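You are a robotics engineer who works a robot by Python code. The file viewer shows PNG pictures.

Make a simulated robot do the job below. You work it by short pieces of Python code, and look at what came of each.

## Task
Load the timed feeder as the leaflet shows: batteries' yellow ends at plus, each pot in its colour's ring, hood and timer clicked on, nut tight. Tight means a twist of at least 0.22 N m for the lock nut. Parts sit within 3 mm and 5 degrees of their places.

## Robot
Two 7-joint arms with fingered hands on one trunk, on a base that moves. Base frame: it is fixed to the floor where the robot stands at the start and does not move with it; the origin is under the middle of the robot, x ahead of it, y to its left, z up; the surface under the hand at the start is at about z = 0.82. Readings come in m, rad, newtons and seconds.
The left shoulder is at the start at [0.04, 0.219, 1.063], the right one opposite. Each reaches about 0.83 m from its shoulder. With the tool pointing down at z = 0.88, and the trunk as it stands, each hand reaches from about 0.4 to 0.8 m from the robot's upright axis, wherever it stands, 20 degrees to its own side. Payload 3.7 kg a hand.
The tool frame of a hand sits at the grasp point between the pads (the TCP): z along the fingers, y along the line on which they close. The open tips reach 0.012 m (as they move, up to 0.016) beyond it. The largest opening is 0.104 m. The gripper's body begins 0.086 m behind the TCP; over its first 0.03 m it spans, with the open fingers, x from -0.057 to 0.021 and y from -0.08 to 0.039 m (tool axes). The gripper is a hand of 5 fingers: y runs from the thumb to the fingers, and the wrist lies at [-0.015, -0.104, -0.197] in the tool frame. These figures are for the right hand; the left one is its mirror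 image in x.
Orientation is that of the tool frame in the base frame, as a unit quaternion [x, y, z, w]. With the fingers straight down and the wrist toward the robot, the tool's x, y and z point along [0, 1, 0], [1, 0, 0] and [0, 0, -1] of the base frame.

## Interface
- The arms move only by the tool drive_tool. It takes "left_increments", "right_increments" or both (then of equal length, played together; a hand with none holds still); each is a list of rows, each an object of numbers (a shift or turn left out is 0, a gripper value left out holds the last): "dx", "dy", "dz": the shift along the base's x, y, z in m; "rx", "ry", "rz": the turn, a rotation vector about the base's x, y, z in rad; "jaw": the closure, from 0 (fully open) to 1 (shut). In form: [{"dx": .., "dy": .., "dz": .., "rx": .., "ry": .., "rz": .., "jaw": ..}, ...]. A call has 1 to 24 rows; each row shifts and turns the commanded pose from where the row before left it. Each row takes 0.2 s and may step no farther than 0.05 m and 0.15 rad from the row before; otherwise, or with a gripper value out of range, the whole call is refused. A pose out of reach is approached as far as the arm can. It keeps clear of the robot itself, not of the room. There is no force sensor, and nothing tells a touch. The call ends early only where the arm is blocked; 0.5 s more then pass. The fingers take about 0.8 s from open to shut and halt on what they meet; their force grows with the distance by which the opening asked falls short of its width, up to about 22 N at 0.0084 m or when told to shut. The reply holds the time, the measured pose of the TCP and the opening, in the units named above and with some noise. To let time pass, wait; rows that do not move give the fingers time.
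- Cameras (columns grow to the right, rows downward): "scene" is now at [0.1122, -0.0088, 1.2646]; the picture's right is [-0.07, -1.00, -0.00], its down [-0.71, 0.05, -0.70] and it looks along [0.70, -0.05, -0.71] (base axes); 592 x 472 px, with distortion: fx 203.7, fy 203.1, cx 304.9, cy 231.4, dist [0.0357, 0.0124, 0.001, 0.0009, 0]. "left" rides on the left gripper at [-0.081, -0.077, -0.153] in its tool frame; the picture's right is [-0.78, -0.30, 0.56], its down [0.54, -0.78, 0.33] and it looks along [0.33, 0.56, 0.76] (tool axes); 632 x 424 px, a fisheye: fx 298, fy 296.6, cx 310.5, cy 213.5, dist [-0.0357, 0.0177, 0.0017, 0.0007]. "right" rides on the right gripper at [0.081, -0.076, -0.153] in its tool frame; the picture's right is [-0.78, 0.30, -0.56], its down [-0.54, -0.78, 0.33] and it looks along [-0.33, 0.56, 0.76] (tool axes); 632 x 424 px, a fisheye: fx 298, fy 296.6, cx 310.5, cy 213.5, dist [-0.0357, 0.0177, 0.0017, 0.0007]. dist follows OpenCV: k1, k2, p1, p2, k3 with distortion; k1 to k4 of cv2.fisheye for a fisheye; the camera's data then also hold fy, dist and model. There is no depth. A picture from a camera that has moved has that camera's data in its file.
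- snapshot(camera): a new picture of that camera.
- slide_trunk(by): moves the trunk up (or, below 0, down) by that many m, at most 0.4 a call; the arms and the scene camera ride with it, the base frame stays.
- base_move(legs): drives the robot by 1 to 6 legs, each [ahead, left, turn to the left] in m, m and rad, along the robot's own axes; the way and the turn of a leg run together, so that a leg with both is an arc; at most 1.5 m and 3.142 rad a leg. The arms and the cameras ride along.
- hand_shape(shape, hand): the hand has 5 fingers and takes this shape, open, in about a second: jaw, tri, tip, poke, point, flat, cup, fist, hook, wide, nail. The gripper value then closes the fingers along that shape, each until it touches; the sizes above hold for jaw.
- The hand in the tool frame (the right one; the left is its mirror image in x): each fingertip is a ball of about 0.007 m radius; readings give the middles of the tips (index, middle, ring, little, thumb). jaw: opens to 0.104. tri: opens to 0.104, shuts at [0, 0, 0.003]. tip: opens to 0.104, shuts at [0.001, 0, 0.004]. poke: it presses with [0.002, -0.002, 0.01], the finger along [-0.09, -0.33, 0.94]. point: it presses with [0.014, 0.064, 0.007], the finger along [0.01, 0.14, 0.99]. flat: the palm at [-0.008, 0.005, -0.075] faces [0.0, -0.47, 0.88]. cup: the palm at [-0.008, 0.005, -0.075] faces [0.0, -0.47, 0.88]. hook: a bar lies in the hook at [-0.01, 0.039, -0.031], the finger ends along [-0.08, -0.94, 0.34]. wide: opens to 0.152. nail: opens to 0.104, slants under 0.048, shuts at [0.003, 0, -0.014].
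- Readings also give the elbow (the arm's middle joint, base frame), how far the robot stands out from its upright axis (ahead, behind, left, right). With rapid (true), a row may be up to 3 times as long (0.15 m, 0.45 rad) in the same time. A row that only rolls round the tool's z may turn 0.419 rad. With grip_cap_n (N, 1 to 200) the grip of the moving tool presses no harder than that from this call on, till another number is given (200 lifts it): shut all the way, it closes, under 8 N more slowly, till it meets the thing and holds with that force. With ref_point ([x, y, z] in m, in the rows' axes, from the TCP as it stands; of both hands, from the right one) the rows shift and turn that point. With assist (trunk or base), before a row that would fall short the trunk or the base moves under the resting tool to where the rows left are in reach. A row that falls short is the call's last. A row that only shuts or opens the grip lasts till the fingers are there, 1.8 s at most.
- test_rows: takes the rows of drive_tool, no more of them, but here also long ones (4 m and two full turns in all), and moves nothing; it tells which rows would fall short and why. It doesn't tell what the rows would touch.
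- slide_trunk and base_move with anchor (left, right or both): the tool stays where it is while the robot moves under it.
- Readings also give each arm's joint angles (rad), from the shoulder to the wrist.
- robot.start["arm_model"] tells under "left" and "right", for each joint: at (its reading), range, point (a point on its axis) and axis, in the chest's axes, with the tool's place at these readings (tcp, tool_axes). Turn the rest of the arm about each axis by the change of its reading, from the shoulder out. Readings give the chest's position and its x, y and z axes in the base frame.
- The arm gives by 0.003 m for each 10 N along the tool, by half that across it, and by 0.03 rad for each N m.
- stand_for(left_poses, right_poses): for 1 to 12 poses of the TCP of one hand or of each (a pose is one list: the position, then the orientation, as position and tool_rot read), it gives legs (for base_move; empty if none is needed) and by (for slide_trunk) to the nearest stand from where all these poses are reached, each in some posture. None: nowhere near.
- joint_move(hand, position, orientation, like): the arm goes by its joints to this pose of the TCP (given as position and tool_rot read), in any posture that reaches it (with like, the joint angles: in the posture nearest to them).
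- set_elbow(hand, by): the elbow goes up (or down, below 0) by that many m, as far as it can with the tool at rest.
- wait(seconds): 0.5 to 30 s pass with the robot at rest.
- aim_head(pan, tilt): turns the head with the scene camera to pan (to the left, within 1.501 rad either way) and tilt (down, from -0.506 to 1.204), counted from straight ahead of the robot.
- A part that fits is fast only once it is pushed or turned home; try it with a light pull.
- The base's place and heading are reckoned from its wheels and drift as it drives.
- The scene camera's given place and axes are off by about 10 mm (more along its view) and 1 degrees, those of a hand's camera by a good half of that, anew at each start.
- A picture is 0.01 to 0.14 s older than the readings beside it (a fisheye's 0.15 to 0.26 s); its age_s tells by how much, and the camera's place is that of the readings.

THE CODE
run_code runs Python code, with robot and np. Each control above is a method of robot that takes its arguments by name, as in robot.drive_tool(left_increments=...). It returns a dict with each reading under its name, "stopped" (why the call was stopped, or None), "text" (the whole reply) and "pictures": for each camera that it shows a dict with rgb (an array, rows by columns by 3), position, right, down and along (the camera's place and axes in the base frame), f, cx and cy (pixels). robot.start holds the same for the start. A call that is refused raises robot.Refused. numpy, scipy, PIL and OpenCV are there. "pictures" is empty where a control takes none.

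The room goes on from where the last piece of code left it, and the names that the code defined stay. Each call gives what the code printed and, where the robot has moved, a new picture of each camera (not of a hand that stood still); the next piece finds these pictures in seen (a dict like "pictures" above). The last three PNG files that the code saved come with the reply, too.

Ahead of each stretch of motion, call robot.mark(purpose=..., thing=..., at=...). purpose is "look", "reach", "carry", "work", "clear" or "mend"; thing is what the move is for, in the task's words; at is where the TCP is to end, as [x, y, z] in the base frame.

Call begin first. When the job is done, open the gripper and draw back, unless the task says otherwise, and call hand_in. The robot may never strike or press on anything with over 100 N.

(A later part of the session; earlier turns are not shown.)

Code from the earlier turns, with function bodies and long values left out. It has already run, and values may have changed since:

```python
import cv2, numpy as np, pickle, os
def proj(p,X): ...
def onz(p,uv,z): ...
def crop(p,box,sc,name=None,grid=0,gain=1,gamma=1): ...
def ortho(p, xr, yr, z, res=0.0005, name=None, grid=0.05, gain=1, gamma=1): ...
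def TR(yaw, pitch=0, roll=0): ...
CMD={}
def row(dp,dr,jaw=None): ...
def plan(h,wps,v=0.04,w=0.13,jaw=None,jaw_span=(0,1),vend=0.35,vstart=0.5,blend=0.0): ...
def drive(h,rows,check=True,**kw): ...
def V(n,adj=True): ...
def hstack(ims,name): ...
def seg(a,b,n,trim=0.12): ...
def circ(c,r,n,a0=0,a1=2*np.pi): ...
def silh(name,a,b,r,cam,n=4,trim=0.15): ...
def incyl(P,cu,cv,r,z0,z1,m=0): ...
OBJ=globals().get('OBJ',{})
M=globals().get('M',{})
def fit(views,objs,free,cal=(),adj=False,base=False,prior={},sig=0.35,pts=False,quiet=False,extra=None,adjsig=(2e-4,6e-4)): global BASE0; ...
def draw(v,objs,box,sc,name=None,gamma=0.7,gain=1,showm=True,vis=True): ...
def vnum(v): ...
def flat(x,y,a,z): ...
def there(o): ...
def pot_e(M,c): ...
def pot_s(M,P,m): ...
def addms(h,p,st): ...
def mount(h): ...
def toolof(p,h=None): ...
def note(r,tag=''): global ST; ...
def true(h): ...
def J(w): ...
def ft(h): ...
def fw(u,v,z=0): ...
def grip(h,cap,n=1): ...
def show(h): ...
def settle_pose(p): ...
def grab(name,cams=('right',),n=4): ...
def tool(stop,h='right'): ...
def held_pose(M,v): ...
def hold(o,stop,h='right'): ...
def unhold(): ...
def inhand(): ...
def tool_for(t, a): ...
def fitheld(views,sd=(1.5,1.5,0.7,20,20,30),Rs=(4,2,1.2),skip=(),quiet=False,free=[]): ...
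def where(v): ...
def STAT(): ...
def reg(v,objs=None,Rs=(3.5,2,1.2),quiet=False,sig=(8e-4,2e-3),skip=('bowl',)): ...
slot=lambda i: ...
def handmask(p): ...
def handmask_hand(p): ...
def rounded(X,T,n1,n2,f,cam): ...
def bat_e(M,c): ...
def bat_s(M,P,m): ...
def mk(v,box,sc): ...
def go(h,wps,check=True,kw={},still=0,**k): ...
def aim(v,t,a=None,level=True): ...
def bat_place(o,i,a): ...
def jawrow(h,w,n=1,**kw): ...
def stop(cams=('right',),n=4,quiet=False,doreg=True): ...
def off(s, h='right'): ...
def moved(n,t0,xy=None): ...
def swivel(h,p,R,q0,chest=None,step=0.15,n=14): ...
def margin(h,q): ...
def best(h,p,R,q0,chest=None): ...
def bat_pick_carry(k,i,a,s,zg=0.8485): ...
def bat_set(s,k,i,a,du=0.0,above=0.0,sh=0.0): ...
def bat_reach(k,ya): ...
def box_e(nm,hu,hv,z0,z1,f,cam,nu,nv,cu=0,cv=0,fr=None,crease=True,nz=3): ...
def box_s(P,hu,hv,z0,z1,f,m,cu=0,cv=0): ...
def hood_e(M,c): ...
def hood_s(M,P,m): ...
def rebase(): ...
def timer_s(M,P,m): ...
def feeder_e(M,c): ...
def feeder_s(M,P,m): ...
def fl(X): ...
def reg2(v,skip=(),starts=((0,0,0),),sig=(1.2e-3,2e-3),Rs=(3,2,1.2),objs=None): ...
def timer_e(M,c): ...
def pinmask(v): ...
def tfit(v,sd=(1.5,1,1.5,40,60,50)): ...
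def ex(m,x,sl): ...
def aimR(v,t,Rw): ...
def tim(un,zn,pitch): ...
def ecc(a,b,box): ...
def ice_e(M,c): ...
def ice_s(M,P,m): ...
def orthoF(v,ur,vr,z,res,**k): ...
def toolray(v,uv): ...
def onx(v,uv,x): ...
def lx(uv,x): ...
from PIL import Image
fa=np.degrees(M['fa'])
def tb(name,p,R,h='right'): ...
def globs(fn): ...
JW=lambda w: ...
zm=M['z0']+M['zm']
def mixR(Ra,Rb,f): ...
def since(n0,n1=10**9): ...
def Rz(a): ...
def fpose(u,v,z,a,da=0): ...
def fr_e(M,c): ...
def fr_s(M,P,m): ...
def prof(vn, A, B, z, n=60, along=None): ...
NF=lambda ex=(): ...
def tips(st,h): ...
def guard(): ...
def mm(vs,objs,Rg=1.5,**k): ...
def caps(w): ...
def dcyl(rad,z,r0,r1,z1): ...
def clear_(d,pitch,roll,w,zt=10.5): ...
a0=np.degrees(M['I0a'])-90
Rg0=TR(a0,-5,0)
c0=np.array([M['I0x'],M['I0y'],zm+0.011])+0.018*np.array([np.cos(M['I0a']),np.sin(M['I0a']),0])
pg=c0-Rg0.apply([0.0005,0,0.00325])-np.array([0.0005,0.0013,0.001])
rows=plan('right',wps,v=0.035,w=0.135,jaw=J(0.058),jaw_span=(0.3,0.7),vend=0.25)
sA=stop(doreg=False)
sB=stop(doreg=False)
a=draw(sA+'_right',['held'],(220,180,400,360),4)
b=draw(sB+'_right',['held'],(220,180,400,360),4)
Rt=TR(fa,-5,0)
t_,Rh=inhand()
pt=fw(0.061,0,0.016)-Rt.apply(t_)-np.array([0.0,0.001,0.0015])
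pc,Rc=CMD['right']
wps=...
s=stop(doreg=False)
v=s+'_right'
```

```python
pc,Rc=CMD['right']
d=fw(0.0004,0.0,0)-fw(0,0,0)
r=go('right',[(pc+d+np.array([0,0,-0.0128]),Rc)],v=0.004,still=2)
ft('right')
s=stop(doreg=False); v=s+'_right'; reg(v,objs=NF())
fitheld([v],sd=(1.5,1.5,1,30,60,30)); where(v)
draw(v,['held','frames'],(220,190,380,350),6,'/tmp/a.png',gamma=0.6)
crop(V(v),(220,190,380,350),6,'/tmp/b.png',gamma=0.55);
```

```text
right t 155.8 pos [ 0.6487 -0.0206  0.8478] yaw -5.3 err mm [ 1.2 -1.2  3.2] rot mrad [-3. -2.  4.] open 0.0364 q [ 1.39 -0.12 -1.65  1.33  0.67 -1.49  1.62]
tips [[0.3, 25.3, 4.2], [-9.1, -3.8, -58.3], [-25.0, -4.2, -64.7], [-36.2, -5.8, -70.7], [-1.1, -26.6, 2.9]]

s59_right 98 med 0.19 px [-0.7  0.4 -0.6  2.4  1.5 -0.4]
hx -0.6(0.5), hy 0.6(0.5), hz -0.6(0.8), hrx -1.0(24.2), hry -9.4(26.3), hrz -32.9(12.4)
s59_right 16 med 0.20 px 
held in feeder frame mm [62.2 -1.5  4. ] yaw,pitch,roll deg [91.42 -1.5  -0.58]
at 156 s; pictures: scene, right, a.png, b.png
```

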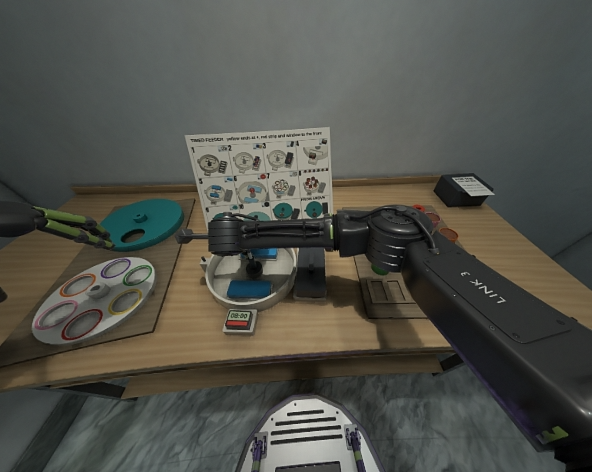

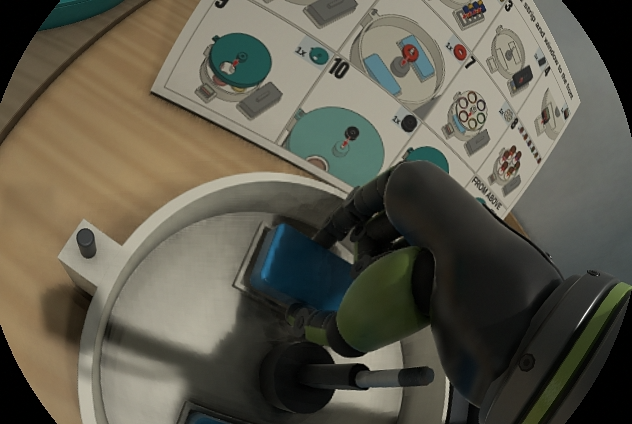

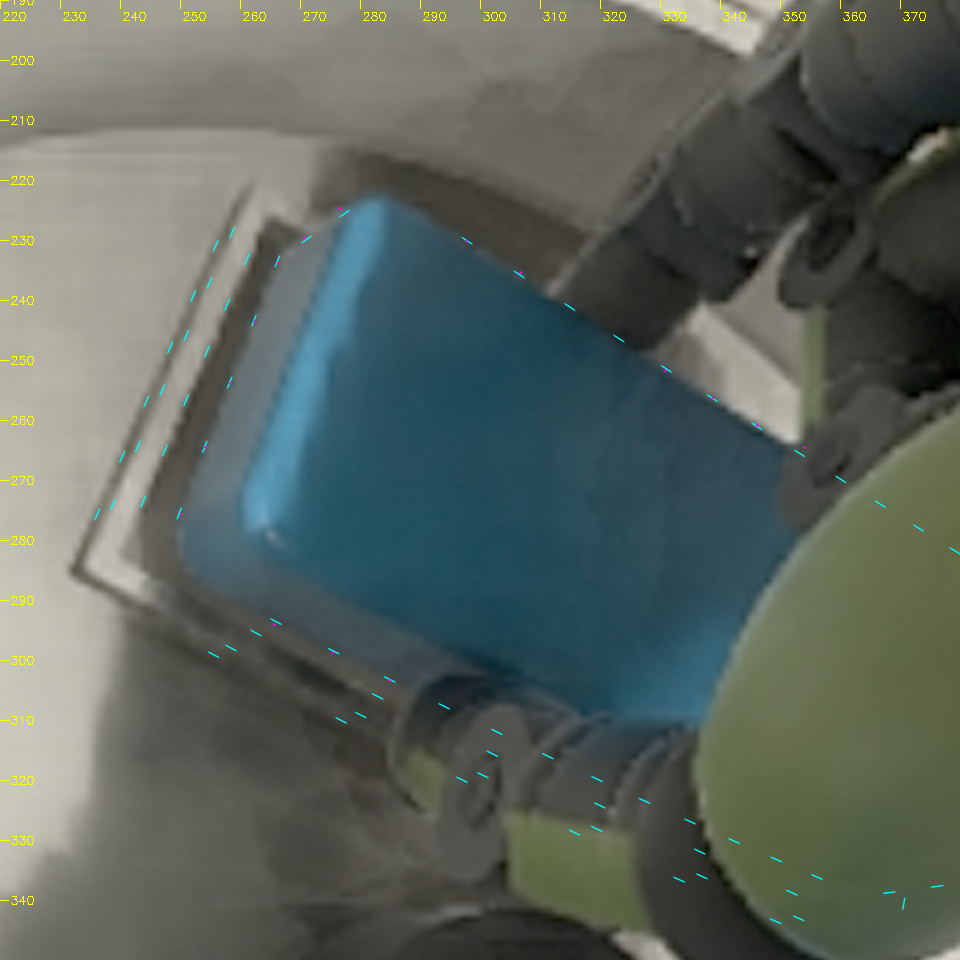

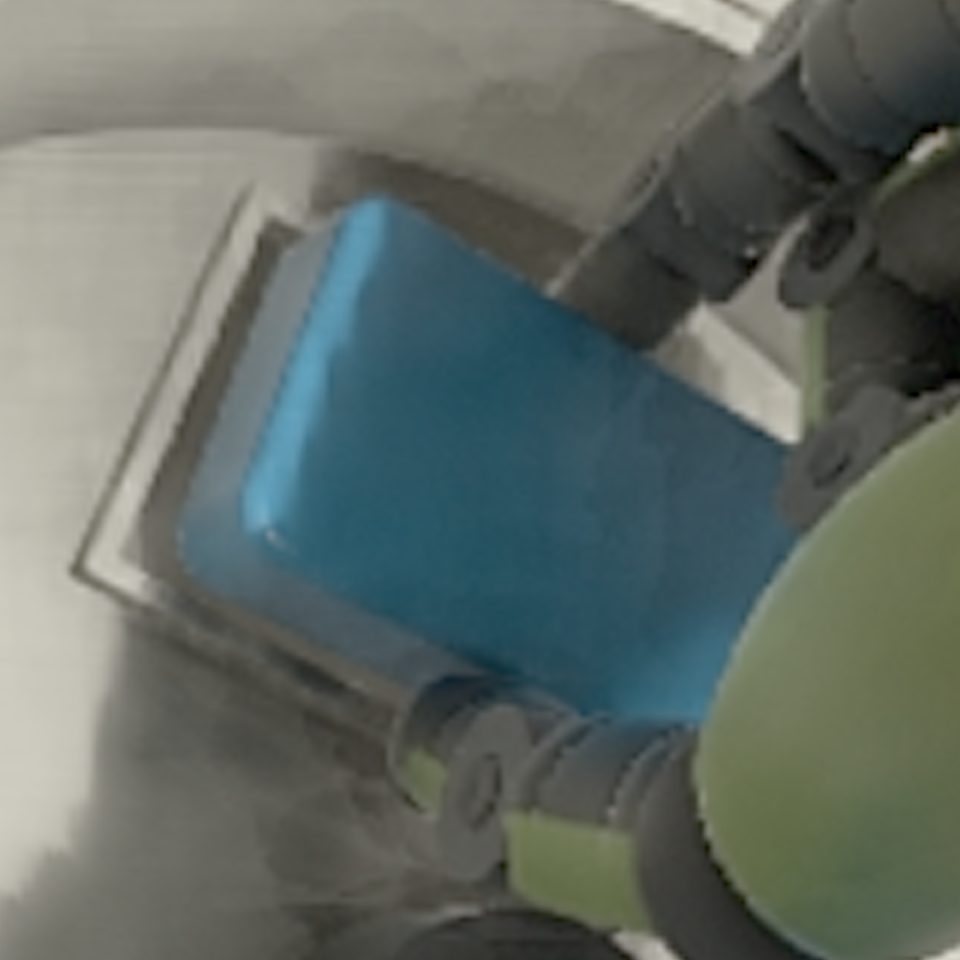

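```python
pc,Rc=CMD['right']
pa,Ra=aim(v,fw(0.061,0.0002,0.0065),M['fa']+np.pi/2,level=False)
print((pa-pc)*1000,(Ra*Rc.inv()).as_rotvec())
r=go('right',[(pc+np.array([0,0,0.002]),Rc),(pa+np.array([0,0,0.0005]),Ra)],v=0.003,still=2)
s=stop(doreg=False); v=s+'_right'; reg(v,objs=NF())
fitheld([v],sd=(1.5,1.5,1,30,60,30)); where(v)
draw(v,['held','frames'],(220,190,380,350),6,'/tmp/a.png',gamma=0.6);
```

```text
[-0.58604477  1.80611255  2.52093635] [-6.93907052e-18 -6.93907052e-18 -2.47155258e-02]
right t 156.9 pos [ 0.6468 -0.0165  0.8485] yaw -6.6 err mm [-0.1  1.1  0.9] rot mrad [-2.  1.  7.] open 0.0364 q [ 1.39 -0.14 -1.64  1.31  0.67 -1.51  1.63]

s60_right 97 med 0.19 px [-0.5 -0.6 -0.2  1.9  1.4 -0.4]
hx 0.2(0.5), hy -0.0(0.5), hz -0.0(0.8), hrx 12.9(22.8), hry 25.6(24.0), hrz -10.3(11.4)
s60_right 16 med 0.18 px 
held in feeder frame mm [60.3  1.7  5.6] yaw,pitch,roll deg [89.06 -3.51  0.4 ]
at 157 s; pictures: scene, a.png
```

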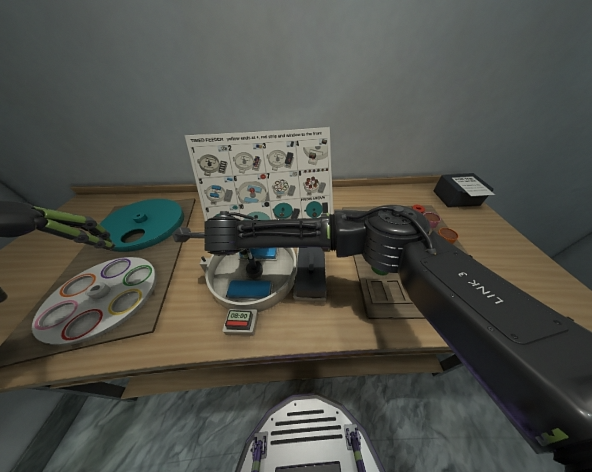

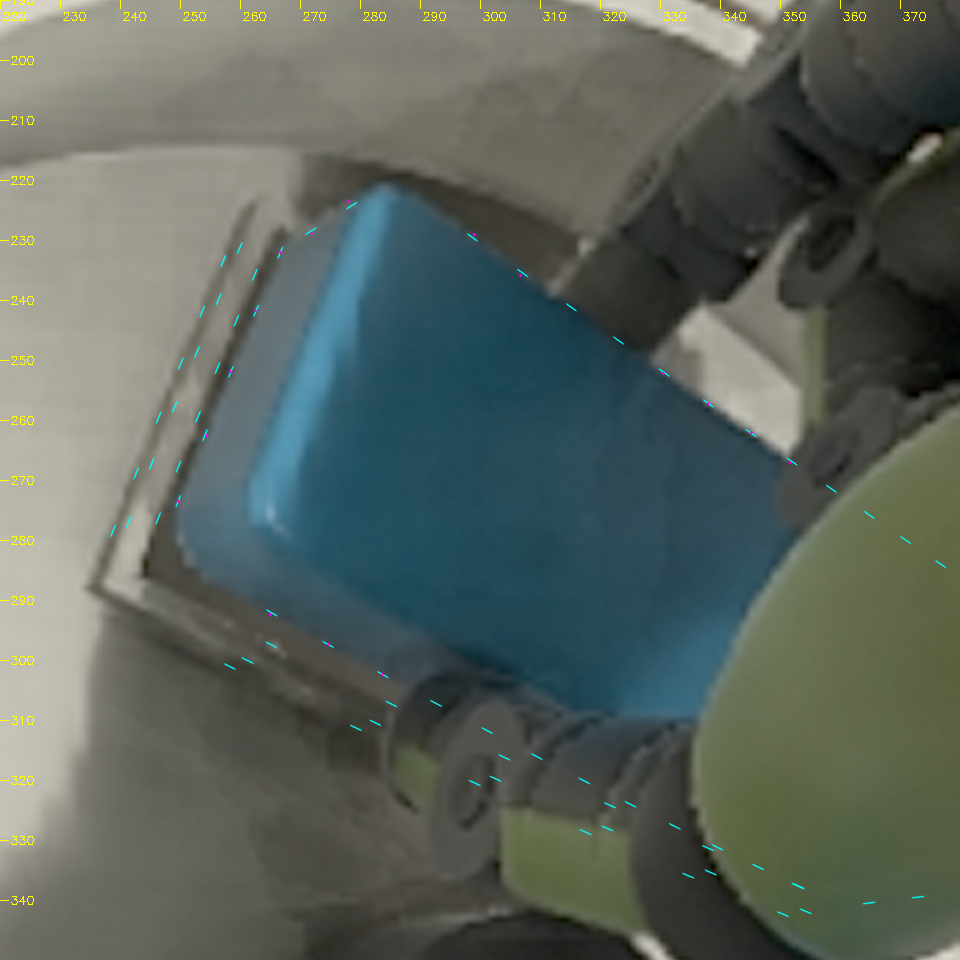

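```python
pc,Rc=CMD['right']
pa,Ra=aim(v,fw(0.0608,0.0009,0.0042),M['fa']+np.pi/2-0.003,level=False)
print((pa-pc)*1000,(Ra*Rc.inv()).as_rotvec())
r=go('right',[(pa+np.array([0,0,0.0012]),Ra),(pa,Ra)],v=0.0015,still=2)
s=stop(doreg=False); v=s+'_right'; reg(v,objs=NF())
fitheld([v],sd=(1.5,1.5,1,30,60,30)); where(v)
draw(v,['held','frames'],(220,190,380,350),6,'/tmp/a.png',gamma=0.6);
```

```text
[ 0.15923553 -0.78932527 -1.36084355] [0.00000000e+00 1.38778924e-17 1.34480126e-02]
right t 157.8 pos [ 0.6477 -0.0178  0.8474] yaw -6.1 err mm [0.6 0.6 1.2] rot mrad [-4.  2.  2.] open 0.0364 q [ 1.39 -0.13 -1.64  1.32  0.67 -1.5   1.63]

s61_right 97 med 0.21 px [-0.8 -0.5  0.2  0.7  1.5 -0.6]
hx 0.5(0.5), hy -0.1(0.5), hz -0.1(0.8), hrx 8.9(22.5), hry 36.2(23.1), hrz -9.6(11.5)
s61_right 16 med 0.19 px 
held in feeder frame mm [60.7  0.6  4.8] yaw,pitch,roll deg [89.57 -3.99  0.24]
at 158 s; pictures: scene, a.png
```

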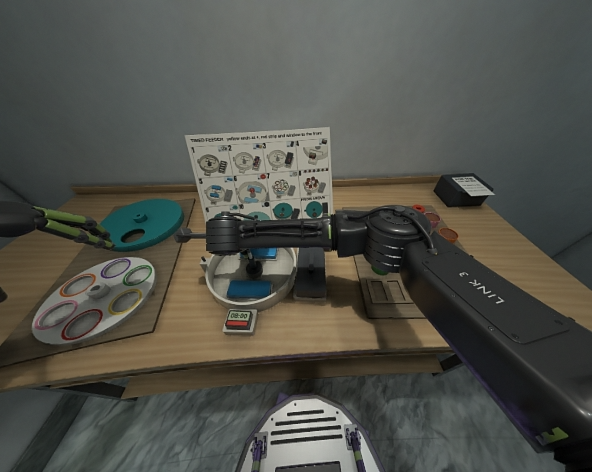

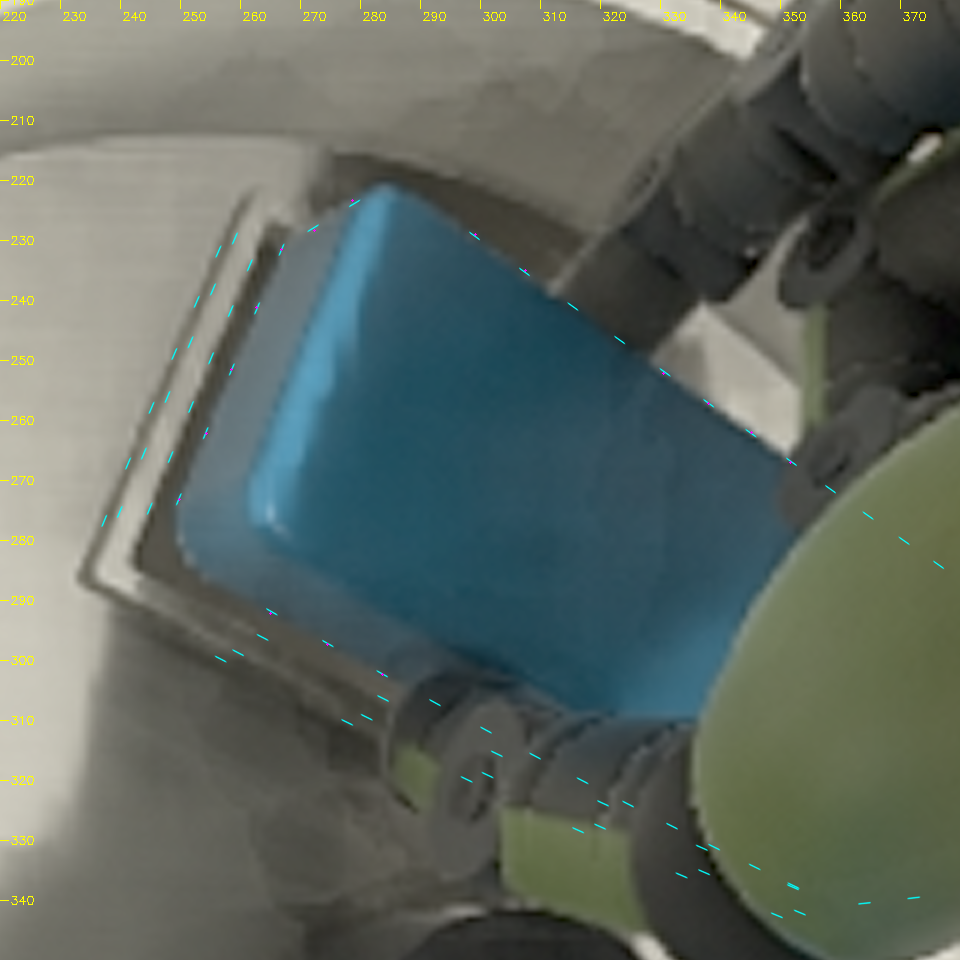

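```python
robot.mark(purpose='clear',thing='ice pack',at=[0.645,-0.02,0.95])
r=drive('right',[row([0,0,-0.0008],[0,0,0]),row([0,0,0],[0,0,0],J(0.046))],grip_cap_n=200)
r=drive('right',[row([0,0,0],[0,0,0])]) if abs(ST['right_opening']-0.046)>0.002 else r
ft('right')
unhold()
OBJ['inice0']=dict(pose=fpose('iI0u','iI0v','iI0z','iI0a',np.pi/2),edges=OBJ['ice0']['edges'],solid=OBJ['ice0']['solid'],views=since(62))
s=stop(doreg=False); v=s+'_right'; print(s); reg(v,objs=NF(['inice0']))
mm([v],['inice0'],2.5)
draw(v,['inice0','frames'],(220,190,380,350),6,'/tmp/a.png',gamma=0.6);
```

```text
right t 159.3 pos [ 0.6476 -0.0178  0.8471] yaw -6.1 err mm [0.5 0.6 1.7] rot mrad [-4.  2.  2.] open 0.0451 q [ 1.39 -0.13 -1.64  1.31  0.67 -1.5   1.63]
tips [[-1.9, 30.0, 4.1], [-8.1, -3.8, -47.5], [-24.8, -6.1, -58.4], [-37.7, -7.4, -65.0], [0.4, -30.9, 3.1]]
s62

s62_right 90 med 0.17 px [-1.  -0.5 -0.1  1.1  1.  -0.7]
at 159 s; pictures: scene, right, a.png
```

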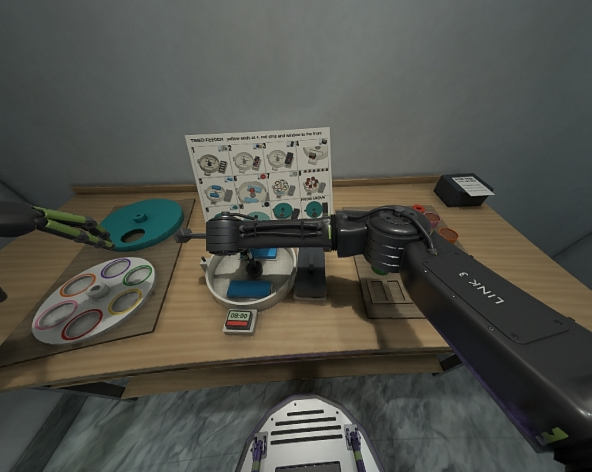

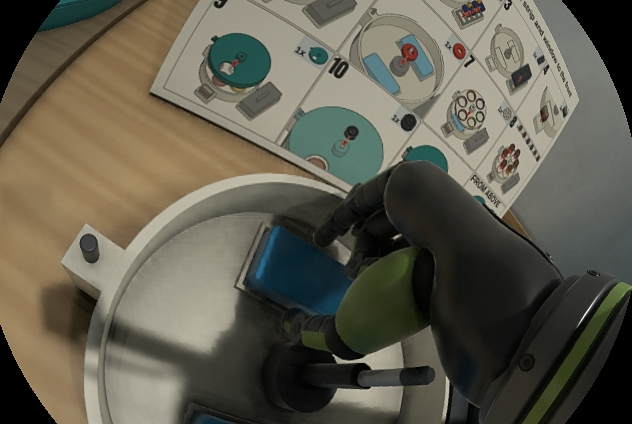

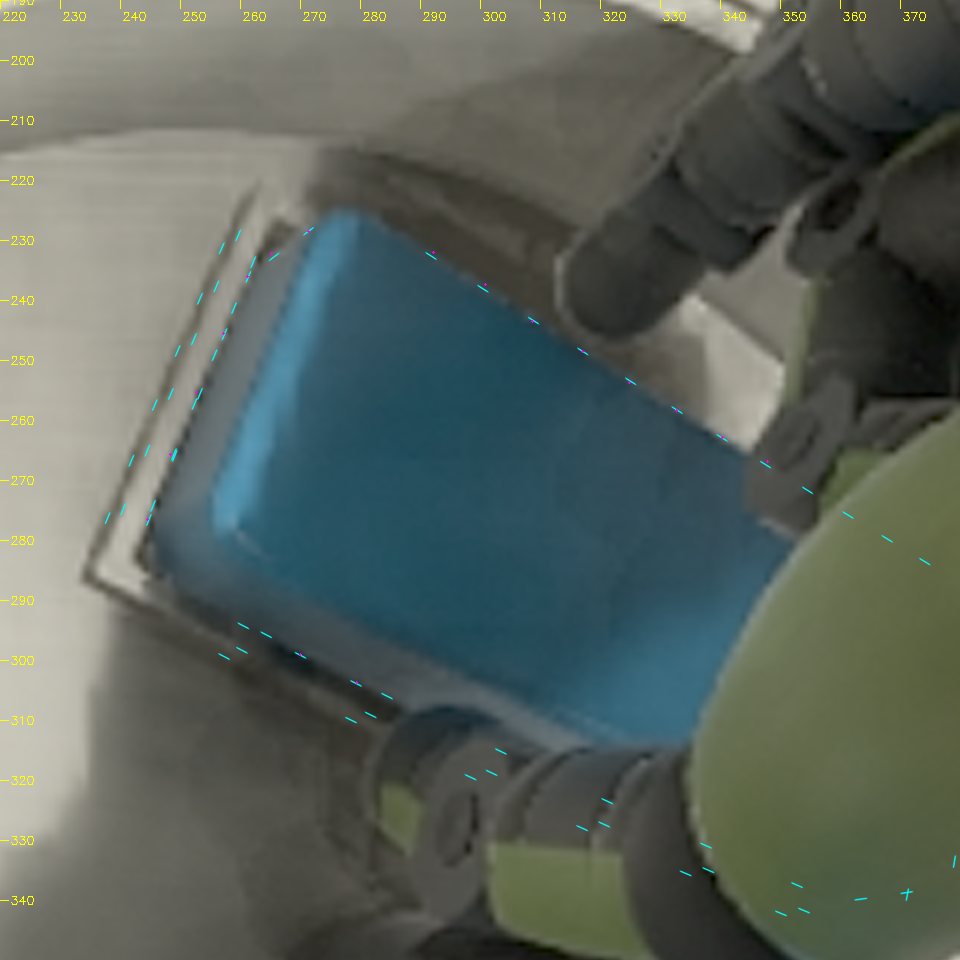

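```python
crop(V('s58_right'),(180,0,560,210),3,'/tmp/a.png',gamma=0.8)
Xw=np.array([[0.8086,-0.591,zm+0.004]])
ims=[]
for vn in ['s55_right','s57_right','s47_right','s26_right','s47_scene','s1_right']:
    uv=proj(V(vn),Xw)[0].astype(int); print(vn,uv,np.linalg.norm(Xw[0]-V(vn)['position']).round(3))
    ims.append(crop(V(vn),(uv[0]-25,uv[1]-22,uv[0]+25,uv[1]+22),9,gamma=0.7))
Image.fromarray(np.vstack([np.hstack(ims[:3]),np.hstack(ims[3:])])).save('/tmp/b.png')
crop(V('s58_right'),(245,330,425,420),7,'/tmp/c.png',gamma=0.5);
```

```text
s55_right [276  65] 0.31
s57_right [262  86] 0.327
s47_right [356  96] 0.46
s26_right [406 281] 0.356
s47_scene [417 207] 0.849
s1_right [265 163] 0.622
at 159 s; pictures: a.png, b.png, c.png
```

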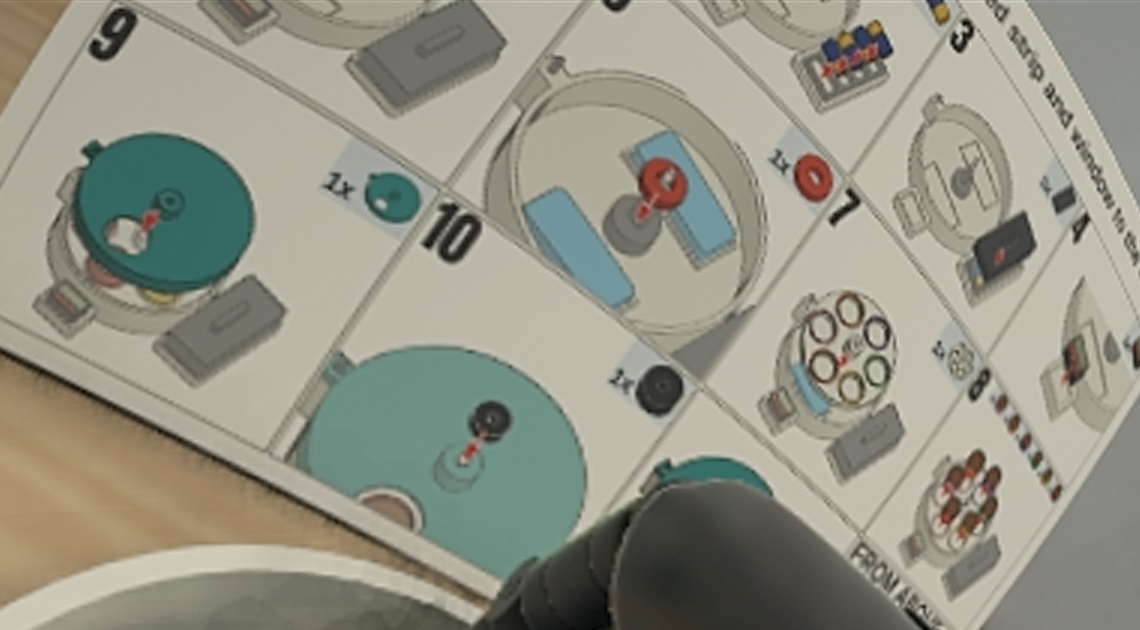

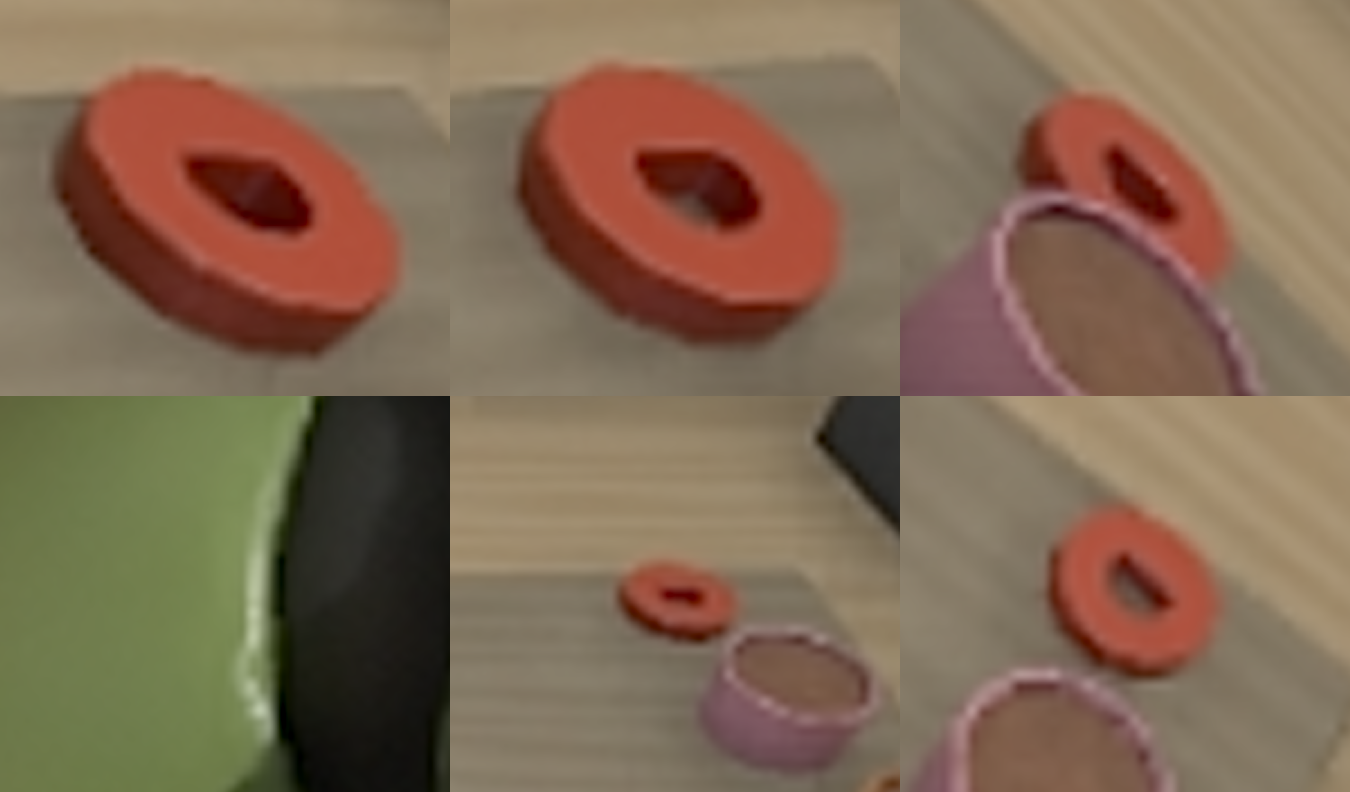

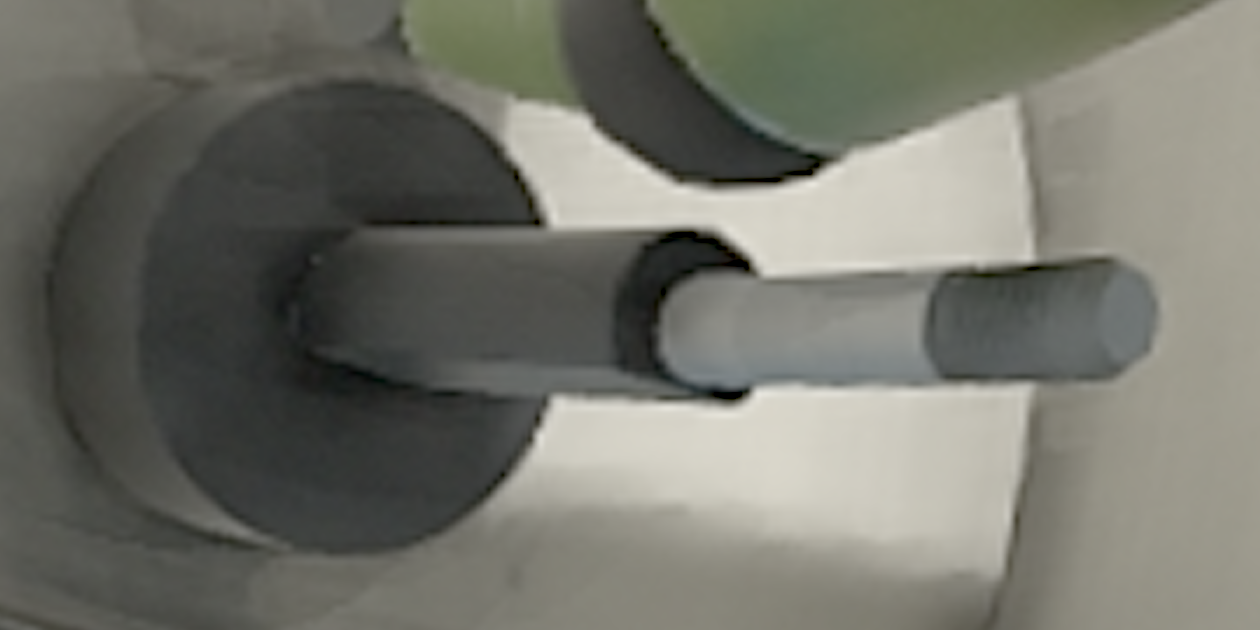

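```python
ims=[]
for vn in ['s55_right','s56_right','s57_right','s1_right','s47_right','s50_right']:
    ims.append(ortho(V(vn),(0.782,0.836),(-0.618,-0.564),zm+0.008,0.000125,grid=0.01,gamma=0.8))
Image.fromarray(np.vstack([np.hstack(ims[:3]),np.hstack(ims[3:])])).save('/tmp/b.png')
ims=[]
for vn in ['s58_right','s62_right','s54_right','s12_right','s7_right','s21_right']:
    ims.append(orthoF(vn,(-0.016,0.016),(-0.016,0.016),0.060,0.00008,grid=0.005,gamma=0.5))
Image.fromarray(np.vstack([np.hstack(ims[:3]),np.hstack(ims[3:])])).save('/tmp/a.png')
```

```text
at 159 s; pictures: b.png, a.png
```

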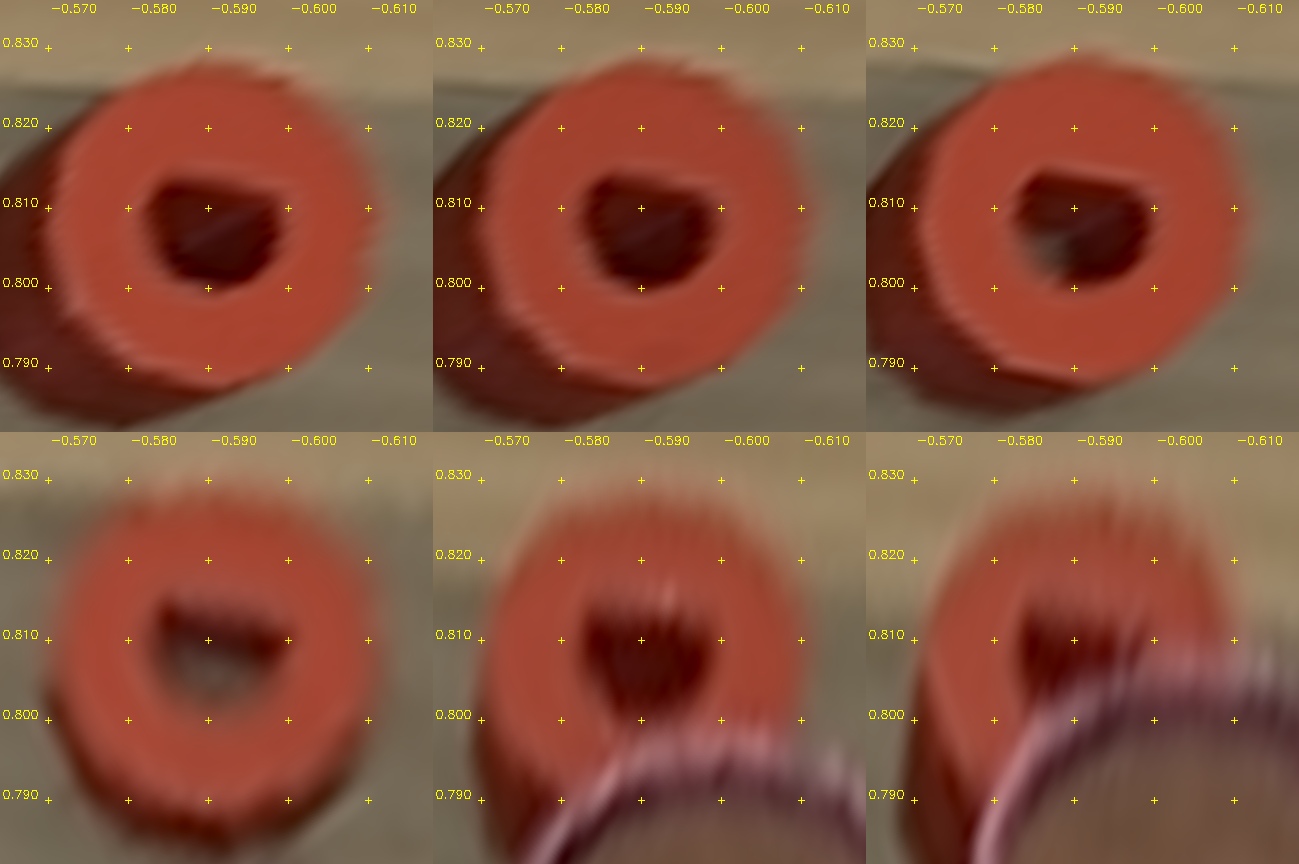

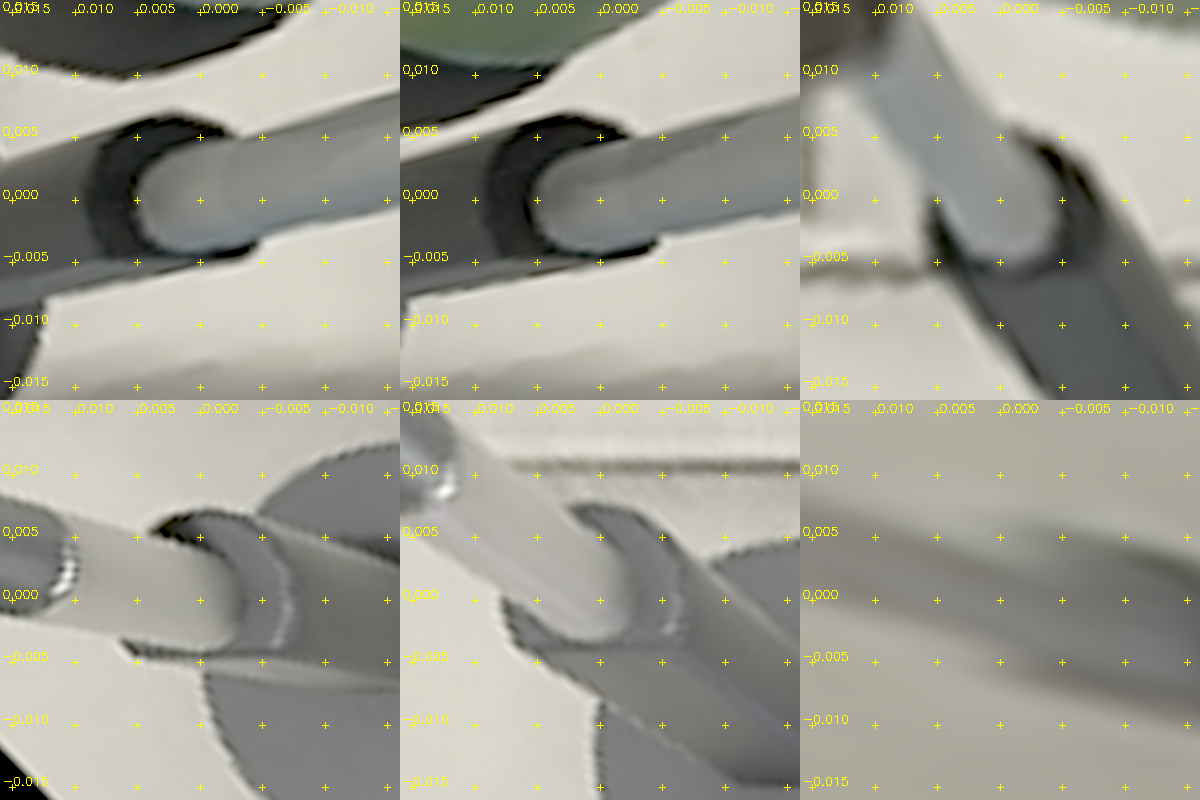

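```python
def tb2(name,p,R,h='right'):
    r=best(h,np.array(p),R,np.array(ST[h+'_joint angles']))
    print(name,None if r is None else (r[0],r[1],r[2],np.round(r[4],2)))
for y in (-55,-65,-75,-85,-95):
    tb2('W %d'%y,(0.8086,-0.591,0.841),TR(y))
    tb2('  up',(0.8086,-0.591,0.90),TR(y))
    tb2('  S hi',fw(0,0,0.125),TR(y+183.4)); tb2('  S lo',fw(0,0,0.03),TR(y+183.4))
print([ (j['range']) for j in robot.start['arm_model']['right']['joints']] if 'joints' in robot.start['arm_model']['right'] else robot.start['arm_model']['right'].keys())
```

```text
W -55 ('margin 0.57 (j4)', [1.4, 0.54, -1.52, 0.61, 0.92, -1.14, 1.2], 'elbow z 1.079', array([1.01, 1.14]))
  up ('margin 0.64 (j4)', [1.5, 0.58, -1.49, 0.68, 0.92, -1.25, 1.16], 'elbow z 1.106', array([1.03, 1.17]))
  S hi ('margin 0.37 (j2)', [1.6, -0.03, -1.54, 0.96, 2.2, -1.42, -1.29], 'elbow z 1.136', array([1.02, 1.21]))
  S lo ('margin 0.36 (j2)', [1.43, -0.04, -1.57, 0.92, 2.09, -1.33, -1.38], 'elbow z 1.080', array([0.97, 1.16]))
W -65 ('margin 0.38 (j4)', [1.41, 0.43, -1.5, 0.41, 0.89, -1.2, 1.28], 'elbow z 1.078', array([1.04, 1.11]))
  up ('margin 0.48 (j4)', [1.5, 0.48, -1.48, 0.52, 0.88, -1.31, 1.26], 'elbow z 1.106', array([1.05, 1.15]))
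  S hi ('margin 0.44 (j2)', [1.61, 0.04, -1.54, 1.09, 2.15, -1.28, -1.09], 'elbow z 1.136', array([1.  , 1.21]))
  S lo ('margin 0.43 (j2)', [1.43, 0.03, -1.58, 1.06, 2.05, -1.19, -1.17], 'elbow z 1.081', array([0.95, 1.17]))
W -75 None
  up None
  S hi ('margin 0.50 (j2)', [1.61, 0.1, -1.55, 1.21, 2.08, -1.16, -0.87], 'elbow z 1.138', array([0.98, 1.23]))
  S lo ('margin 0.49 (j2)', [1.45, 0.09, -1.61, 1.19, 1.99, -1.05, -0.95], 'elbow z 1.084', array([0.94, 1.18]))
W -85 None
  up None
  S hi ('margin 0.55 (j2)', [1.62, 0.15, -1.57, 1.33, 1.99, -1.05, -0.64], 'elbow z 1.142', array([0.97, 1.25]))
  S lo ('margin 0.54 (j2)', [1.41, 0.14, -1.56, 1.3, 1.82, -0.98, -0.69], 'elbow z 1.074', array([0.92, 1.19]))
W -95 None
  up None
  S hi ('margin 0.59 (j2)', [1.64, 0.19, -1.59, 1.42, 1.87, -0.96, -0.38], 'elbow z 1.147', array([0.95, 1.27]))
  S lo ('margin 0.58 (j2)', [1.44, 0.18, -1.61, 1.4, 1.7, -0.88, -0.41], 'elbow z 1.081', array([0.91, 1.22]))
dict_keys(['at', 'range', 'point', 'axis', 'slides', 'tcp', 'tool_axes'])
at 159 s; pictures: none, as the robot has not moved
```

```python
zt=M['z0']+M['ztab']
for uv in [(433.2,190),(447,205.3),(480,205)]: print(onz(V('s47_scene'),uv,zt).round(3))
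for uv in [(405.7,146),(411,117)]: print(onz(V('s47_right'),uv,zt).round(3))
for uv in [(268,35),(308,73),(345,71)]: print(onz(V('s57_right'),uv,zt).round(3))
M.update(Wx=0.8085,Wy=-0.5908,Wa=np.radians(-9),Wr=0.0203,Wh=0.008,Wi=0.0083,Wf=0.005,Dr=0.0073,Df=0.0046,Dz=0.059,Da=np.pi,Pr=0.004,Pz1=0.082,Pz2=0.098)
def dshape(nm,r,f,z,a=0.0,n=14,nf=5,c=(0,0)):
    h=np.arccos(f/r); R=Rz(a); E={}
    X,T=circ((0,0,z),r,n,h+0.2,2*np.pi-h-0.2); E[nm+'c']=(X@R.T+[c[0],c[1],0],T@R.T)
    y=r*np.sin(h); X,T=seg(np.array([f,-y,z]),np.array([f,y,z]),nf,0.2); E[nm+'f']=(X@R.T+[c[0],c[1],0],T@R.T)
    return E
def inD(P,r,f,a,z0,z1,m):
    return incyl(P,0,0,r,z0,z1,m)&((P[...,0]*np.cos(a)+P[...,1]*np.sin(a))<f-m)
def wash_e(M,c):
    E={'to':circ((0,0,M['Wh']),M['Wr'],28),'bo':circ((0,0,0),M['Wr'],28)}
    E.update(dshape('ht',M['Wi'],M['Wf'],M['Wh'])); E.update(dshape('hb',M['Wi'],M['Wf'],0))
    E.update(silh('s',np.array([0,0,0.]),np.array([0,0,M['Wh']]),M['Wr'],c,2))
    return E
def wash_s(M,P,m): return incyl(P,0,0,M['Wr'],0,M['Wh'],m)&~inD(P,M['Wi'],M['Wf'],0,-1,1,-m)
OBJ['washer']=dict(pose=lambda M,v:(np.array([M['Wx'],M['Wy'],M['z0']+M['zm']]),Rz(M['Wa'])),edges=wash_e,solid=wash_s,views=there('washer'))
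def sp_e(M,c):
    E=dshape('dt',M['Dr'],M['Df'],M['Dz'],M['Da'])
    h=np.arccos(M['Df']/M['Dr'])
    for k,(X,T) in silh('ds',np.array([0,0,M['zh']]),np.array([0,0,M['Dz']]),M['Dr'],c,6).items():
        an=np.arctan2(X[0,1],X[0,0])-M['Da']
        if np.cos(an)<np.cos(h): E[k]=(X,T)
    for sg in (-1,1):
        q=M['Dr']*np.array([np.cos(M['Da']+sg*h),np.sin(M['Da']+sg*h),0]); E['dv%d'%sg]=seg(q+[0,0,M['zh']],q+[0,0,M['Dz']],6)
    E.update(silh('ps',np.array([0,0,M['Dz']]),np.array([0,0,M['Pz2']]),M['Pr'],c,8))
    E['p0']=circ((0,0,M['Dz']),M['Pr'],10); E['p1']=circ((0,0,M['Pz1']),M['Pr'],10); E['p2']=circ((0,0,M['Pz2']),M['Pr'],10)
    return E
def sp_s(M,P,m): return inD(P,M['Dr'],M['Df'],M['Da'],0,M['Dz'],m)|incyl(P,0,0,M['Pr'],0,M['Pz2'],m)
OBJ['spindle']=dict(pose=OBJ['feeder']['pose'],edges=sp_e,solid=sp_s,views=since(0))
vw=['s55_right','s56_right','s57_right','s1_right','s47_right','s47_scene','s50_right']
for Rg in (2,1.2):
    mm(vw,['washer'],Rg); fit(vw,['washer'],['Wx','Wy','Wa','Wr','Wh','Wi','Wf'],quiet=(Rg==2))
vs=['s58_right','s60_right','s62_right','s54_right','s12_right','s15_right','s7_right','s8_right']
for Rg in (2.5,1.5,1.2):
    mm(vs,['spindle'],Rg); fit(vs,['spindle'],['Dr','Df','Dz','Da','Pr','Pz1','Pz2'],quiet=(Rg>1.3))
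a=draw('s57_right',['washer'],(237,64,287,108),10); b=draw('s55_right',['washer'],(251,43,301,87),10); hstack([a,b],'/tmp/a.png')
a=draw('s58_right',['spindle'],(275,345,425,410),8,gamma=0.5); b=draw('s12_right',['spindle'],(0,155,75,245),6,gamma=0.6); c=draw('s54_right',['spindle'],(285,255,360,305),8,gamma=0.6)
Image.fromarray(np.array(a)).save('/tmp/b.png'); hstack([b,c],'/tmp/c.png')
```

```text
[ 0.931 -0.716  0.82 ]
[ 0.831 -0.716  0.82 ]
[ 0.823 -0.829  0.82 ]
[ 0.829 -0.714  0.82 ]
[ 0.931 -0.713  0.82 ]
[ 0.914 -0.699  0.82 ]
[ 0.828 -0.713  0.82 ]
[ 0.824 -0.822  0.82 ]
Wx 808.6(0.1), Wy -591.0(0.1), Wa -160.1(18.4), Wr 20.3(0.0), Wh 7.8(0.1), Wi 8.0(0.1), Wf 5.0(0.1)
s55_right 69 med 0.22 px 
s56_right 69 med 0.16 px 
s57_right 70 med 0.24 px 
s1_right 73 med 0.25 px 
s47_right 53 med 0.18 px 
s47_scene 70 med 0.14 px 
s50_right 46 med 0.19 px 
Dr 7.8(0.0), Df 4.5(0.0), Dz 58.0(0.1), Da 3122.8(5.7), Pr 4.0(20.0), Pz1 82.0(20.0), Pz2 98.0(20.0)
s58_right 21 med 0.36 px 
s60_right 21 med 0.41 px 
s62_right 20 med 0.23 px 
s54_right 26 med 0.38 px 
s12_right 19 med 0.20 px 
s15_right 21 med 0.39 px 
s7_right 23 med 0.23 px 
s8_right 24 med 0.21 px
at 159 s; pictures: a.png, b.png, c.png
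```

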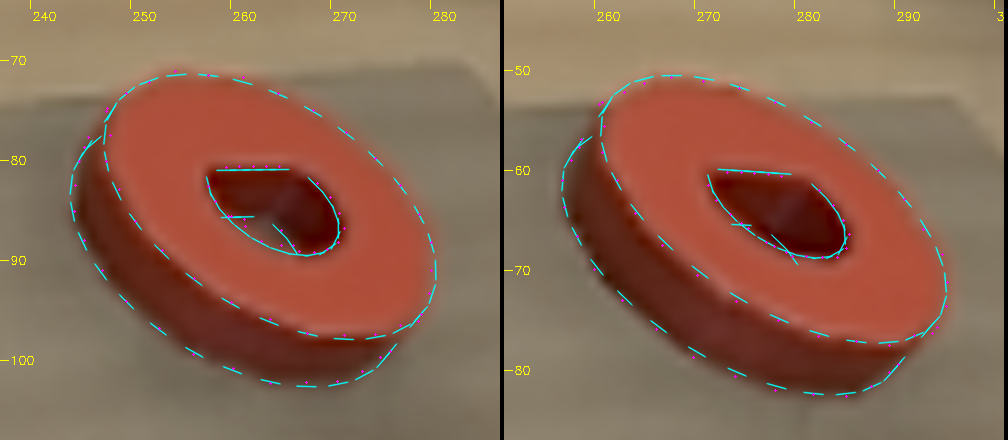

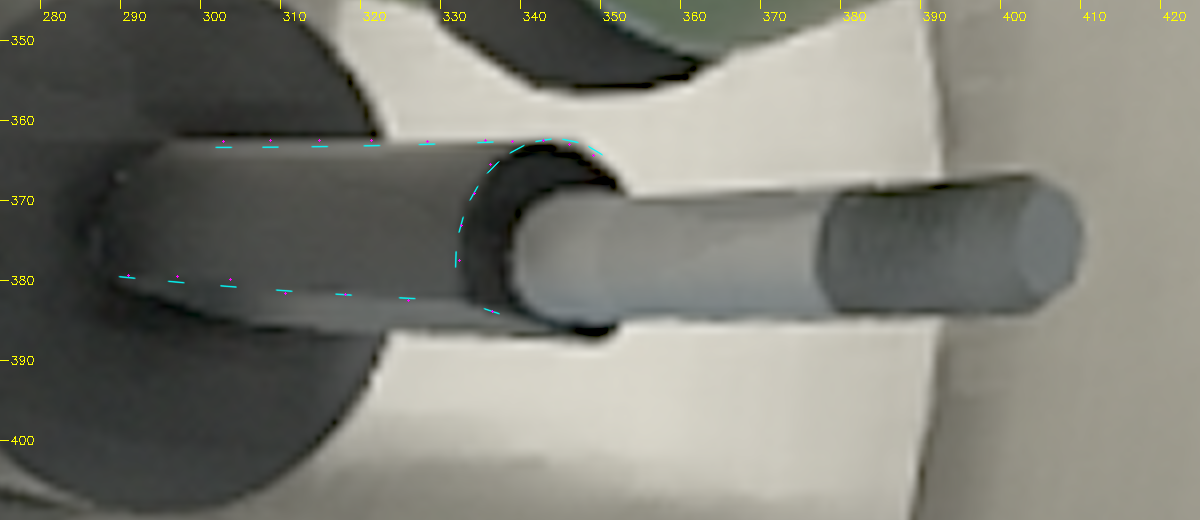

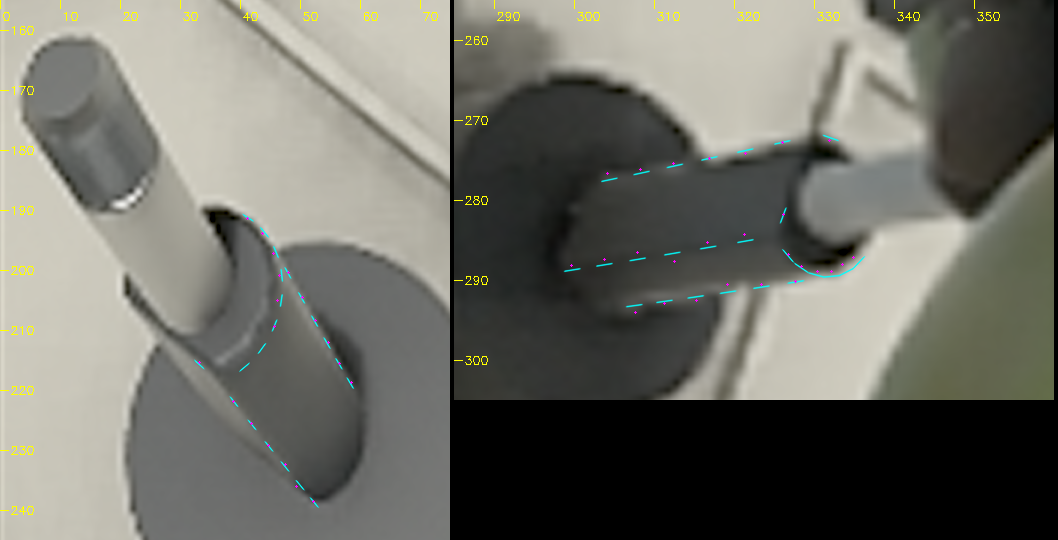

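```python
_fs=OBJ['feeder']['solid']
OBJ['feeder']['solid']=lambda M,P,m: _fs(M,P,m)&~((np.hypot(P[...,0],P[...,1])<0.015)&(P[...,2]>M['zh']))
M.update(Dr0=0.008,Df0=0.0048,Dr=0.0074,Pu=0.,Pv=0.)
def sp_e(M,c):
    E=dshape('dt',M['Dr'],M['Df'],M['Dz'],M['Da'])
    h=np.arccos(M['Df']/M['Dr']); h0=np.arccos(M['Df0']/M['Dr0'])
    S0=silh('ds',np.array([0,0,M['zh']]),np.array([0,0,M['Dz']]),M['Dr0'],c,8); S1=silh('ds',np.array([0,0,M['zh']]),np.array([0,0,M['Dz']]),M['Dr'],c,8)
    for k,(X,T) in S0.items():
        an=np.arctan2(X[0,1],X[0,0])-M['Da']
        t=((X[:,2]-M['zh'])/(M['Dz']-M['zh']))[:,None]
        if np.cos(an)<np.cos(h): E[k]=(X*(1-t)+S1[k][0]*t,T)
    for sg in (-1,1):
        q=M['Dr']*np.array([np.cos(M['Da']+sg*h),np.sin(M['Da']+sg*h),0]); q0=M['Dr0']*np.array([np.cos(M['Da']+sg*h0),np.sin(M['Da']+sg*h0),0])
        E['dv%d'%sg]=seg(q0+[0,0,M['zh']],q+[0,0,M['Dz']],8)
    E.update(silh('ps',np.array([0,0,M['Dz']+0.005]),np.array([0,0,M['Pz2']]),M['Pr'],c,8))
    E['p0']=circ((0,0,M['Dz']),M['Pr'],10); E['p1']=circ((0,0,M['Pz1']),M['Pr'],10); E['p2']=circ((0,0,M['Pz2']),M['Pr']*0.85,10)
    return E
def sp_s(M,P,m): return inD(P,min(M['Dr'],M['Dr0']),min(M['Df'],M['Df0']),M['Da'],0,M['Dz'],m)|incyl(P,0,0,M['Pr']*0.95,0,M['Pz2'],m)
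OBJ['spindle'].update(edges=sp_e,solid=sp_s)
for Rg in (3,2,1.5,1.2):
    mm(vs,['spindle'],Rg); fit(vs,['spindle'],['Dr','Df','Dr0','Df0','Dz','Da','Pr','Pz1','Pz2'],quiet=(Rg>1.3))
a=draw('s58_right',['spindle'],(275,345,425,410),8,gamma=0.5); b=draw('s12_right',['spindle'],(0,155,75,245),6,gamma=0.6); c=draw('s54_right',['spindle'],(285,255,360,305),8,gamma=0.6)
Image.fromarray(np.array(a)).save('/tmp/b.png'); hstack([b,c],'/tmp/c.png')
```

```text
Dr 7.6(0.0), Df 4.5(0.0), Dr0 8.5(0.1), Df0 4.3(0.1), Dz 58.2(0.1), Da 3136.7(4.8), Pr 3.9(0.0), Pz1 82.8(0.1), Pz2 96.0(0.1)
s58_right 70 med 0.24 px 
s60_right 64 med 0.27 px 
s62_right 68 med 0.26 px 
s54_right 47 med 0.32 px 
s12_right 66 med 0.34 px 
s15_right 71 med 0.18 px 
s7_right 68 med 0.31 px 
s8_right 75 med 0.28 px
at 159 s; pictures: b.png, c.png
```

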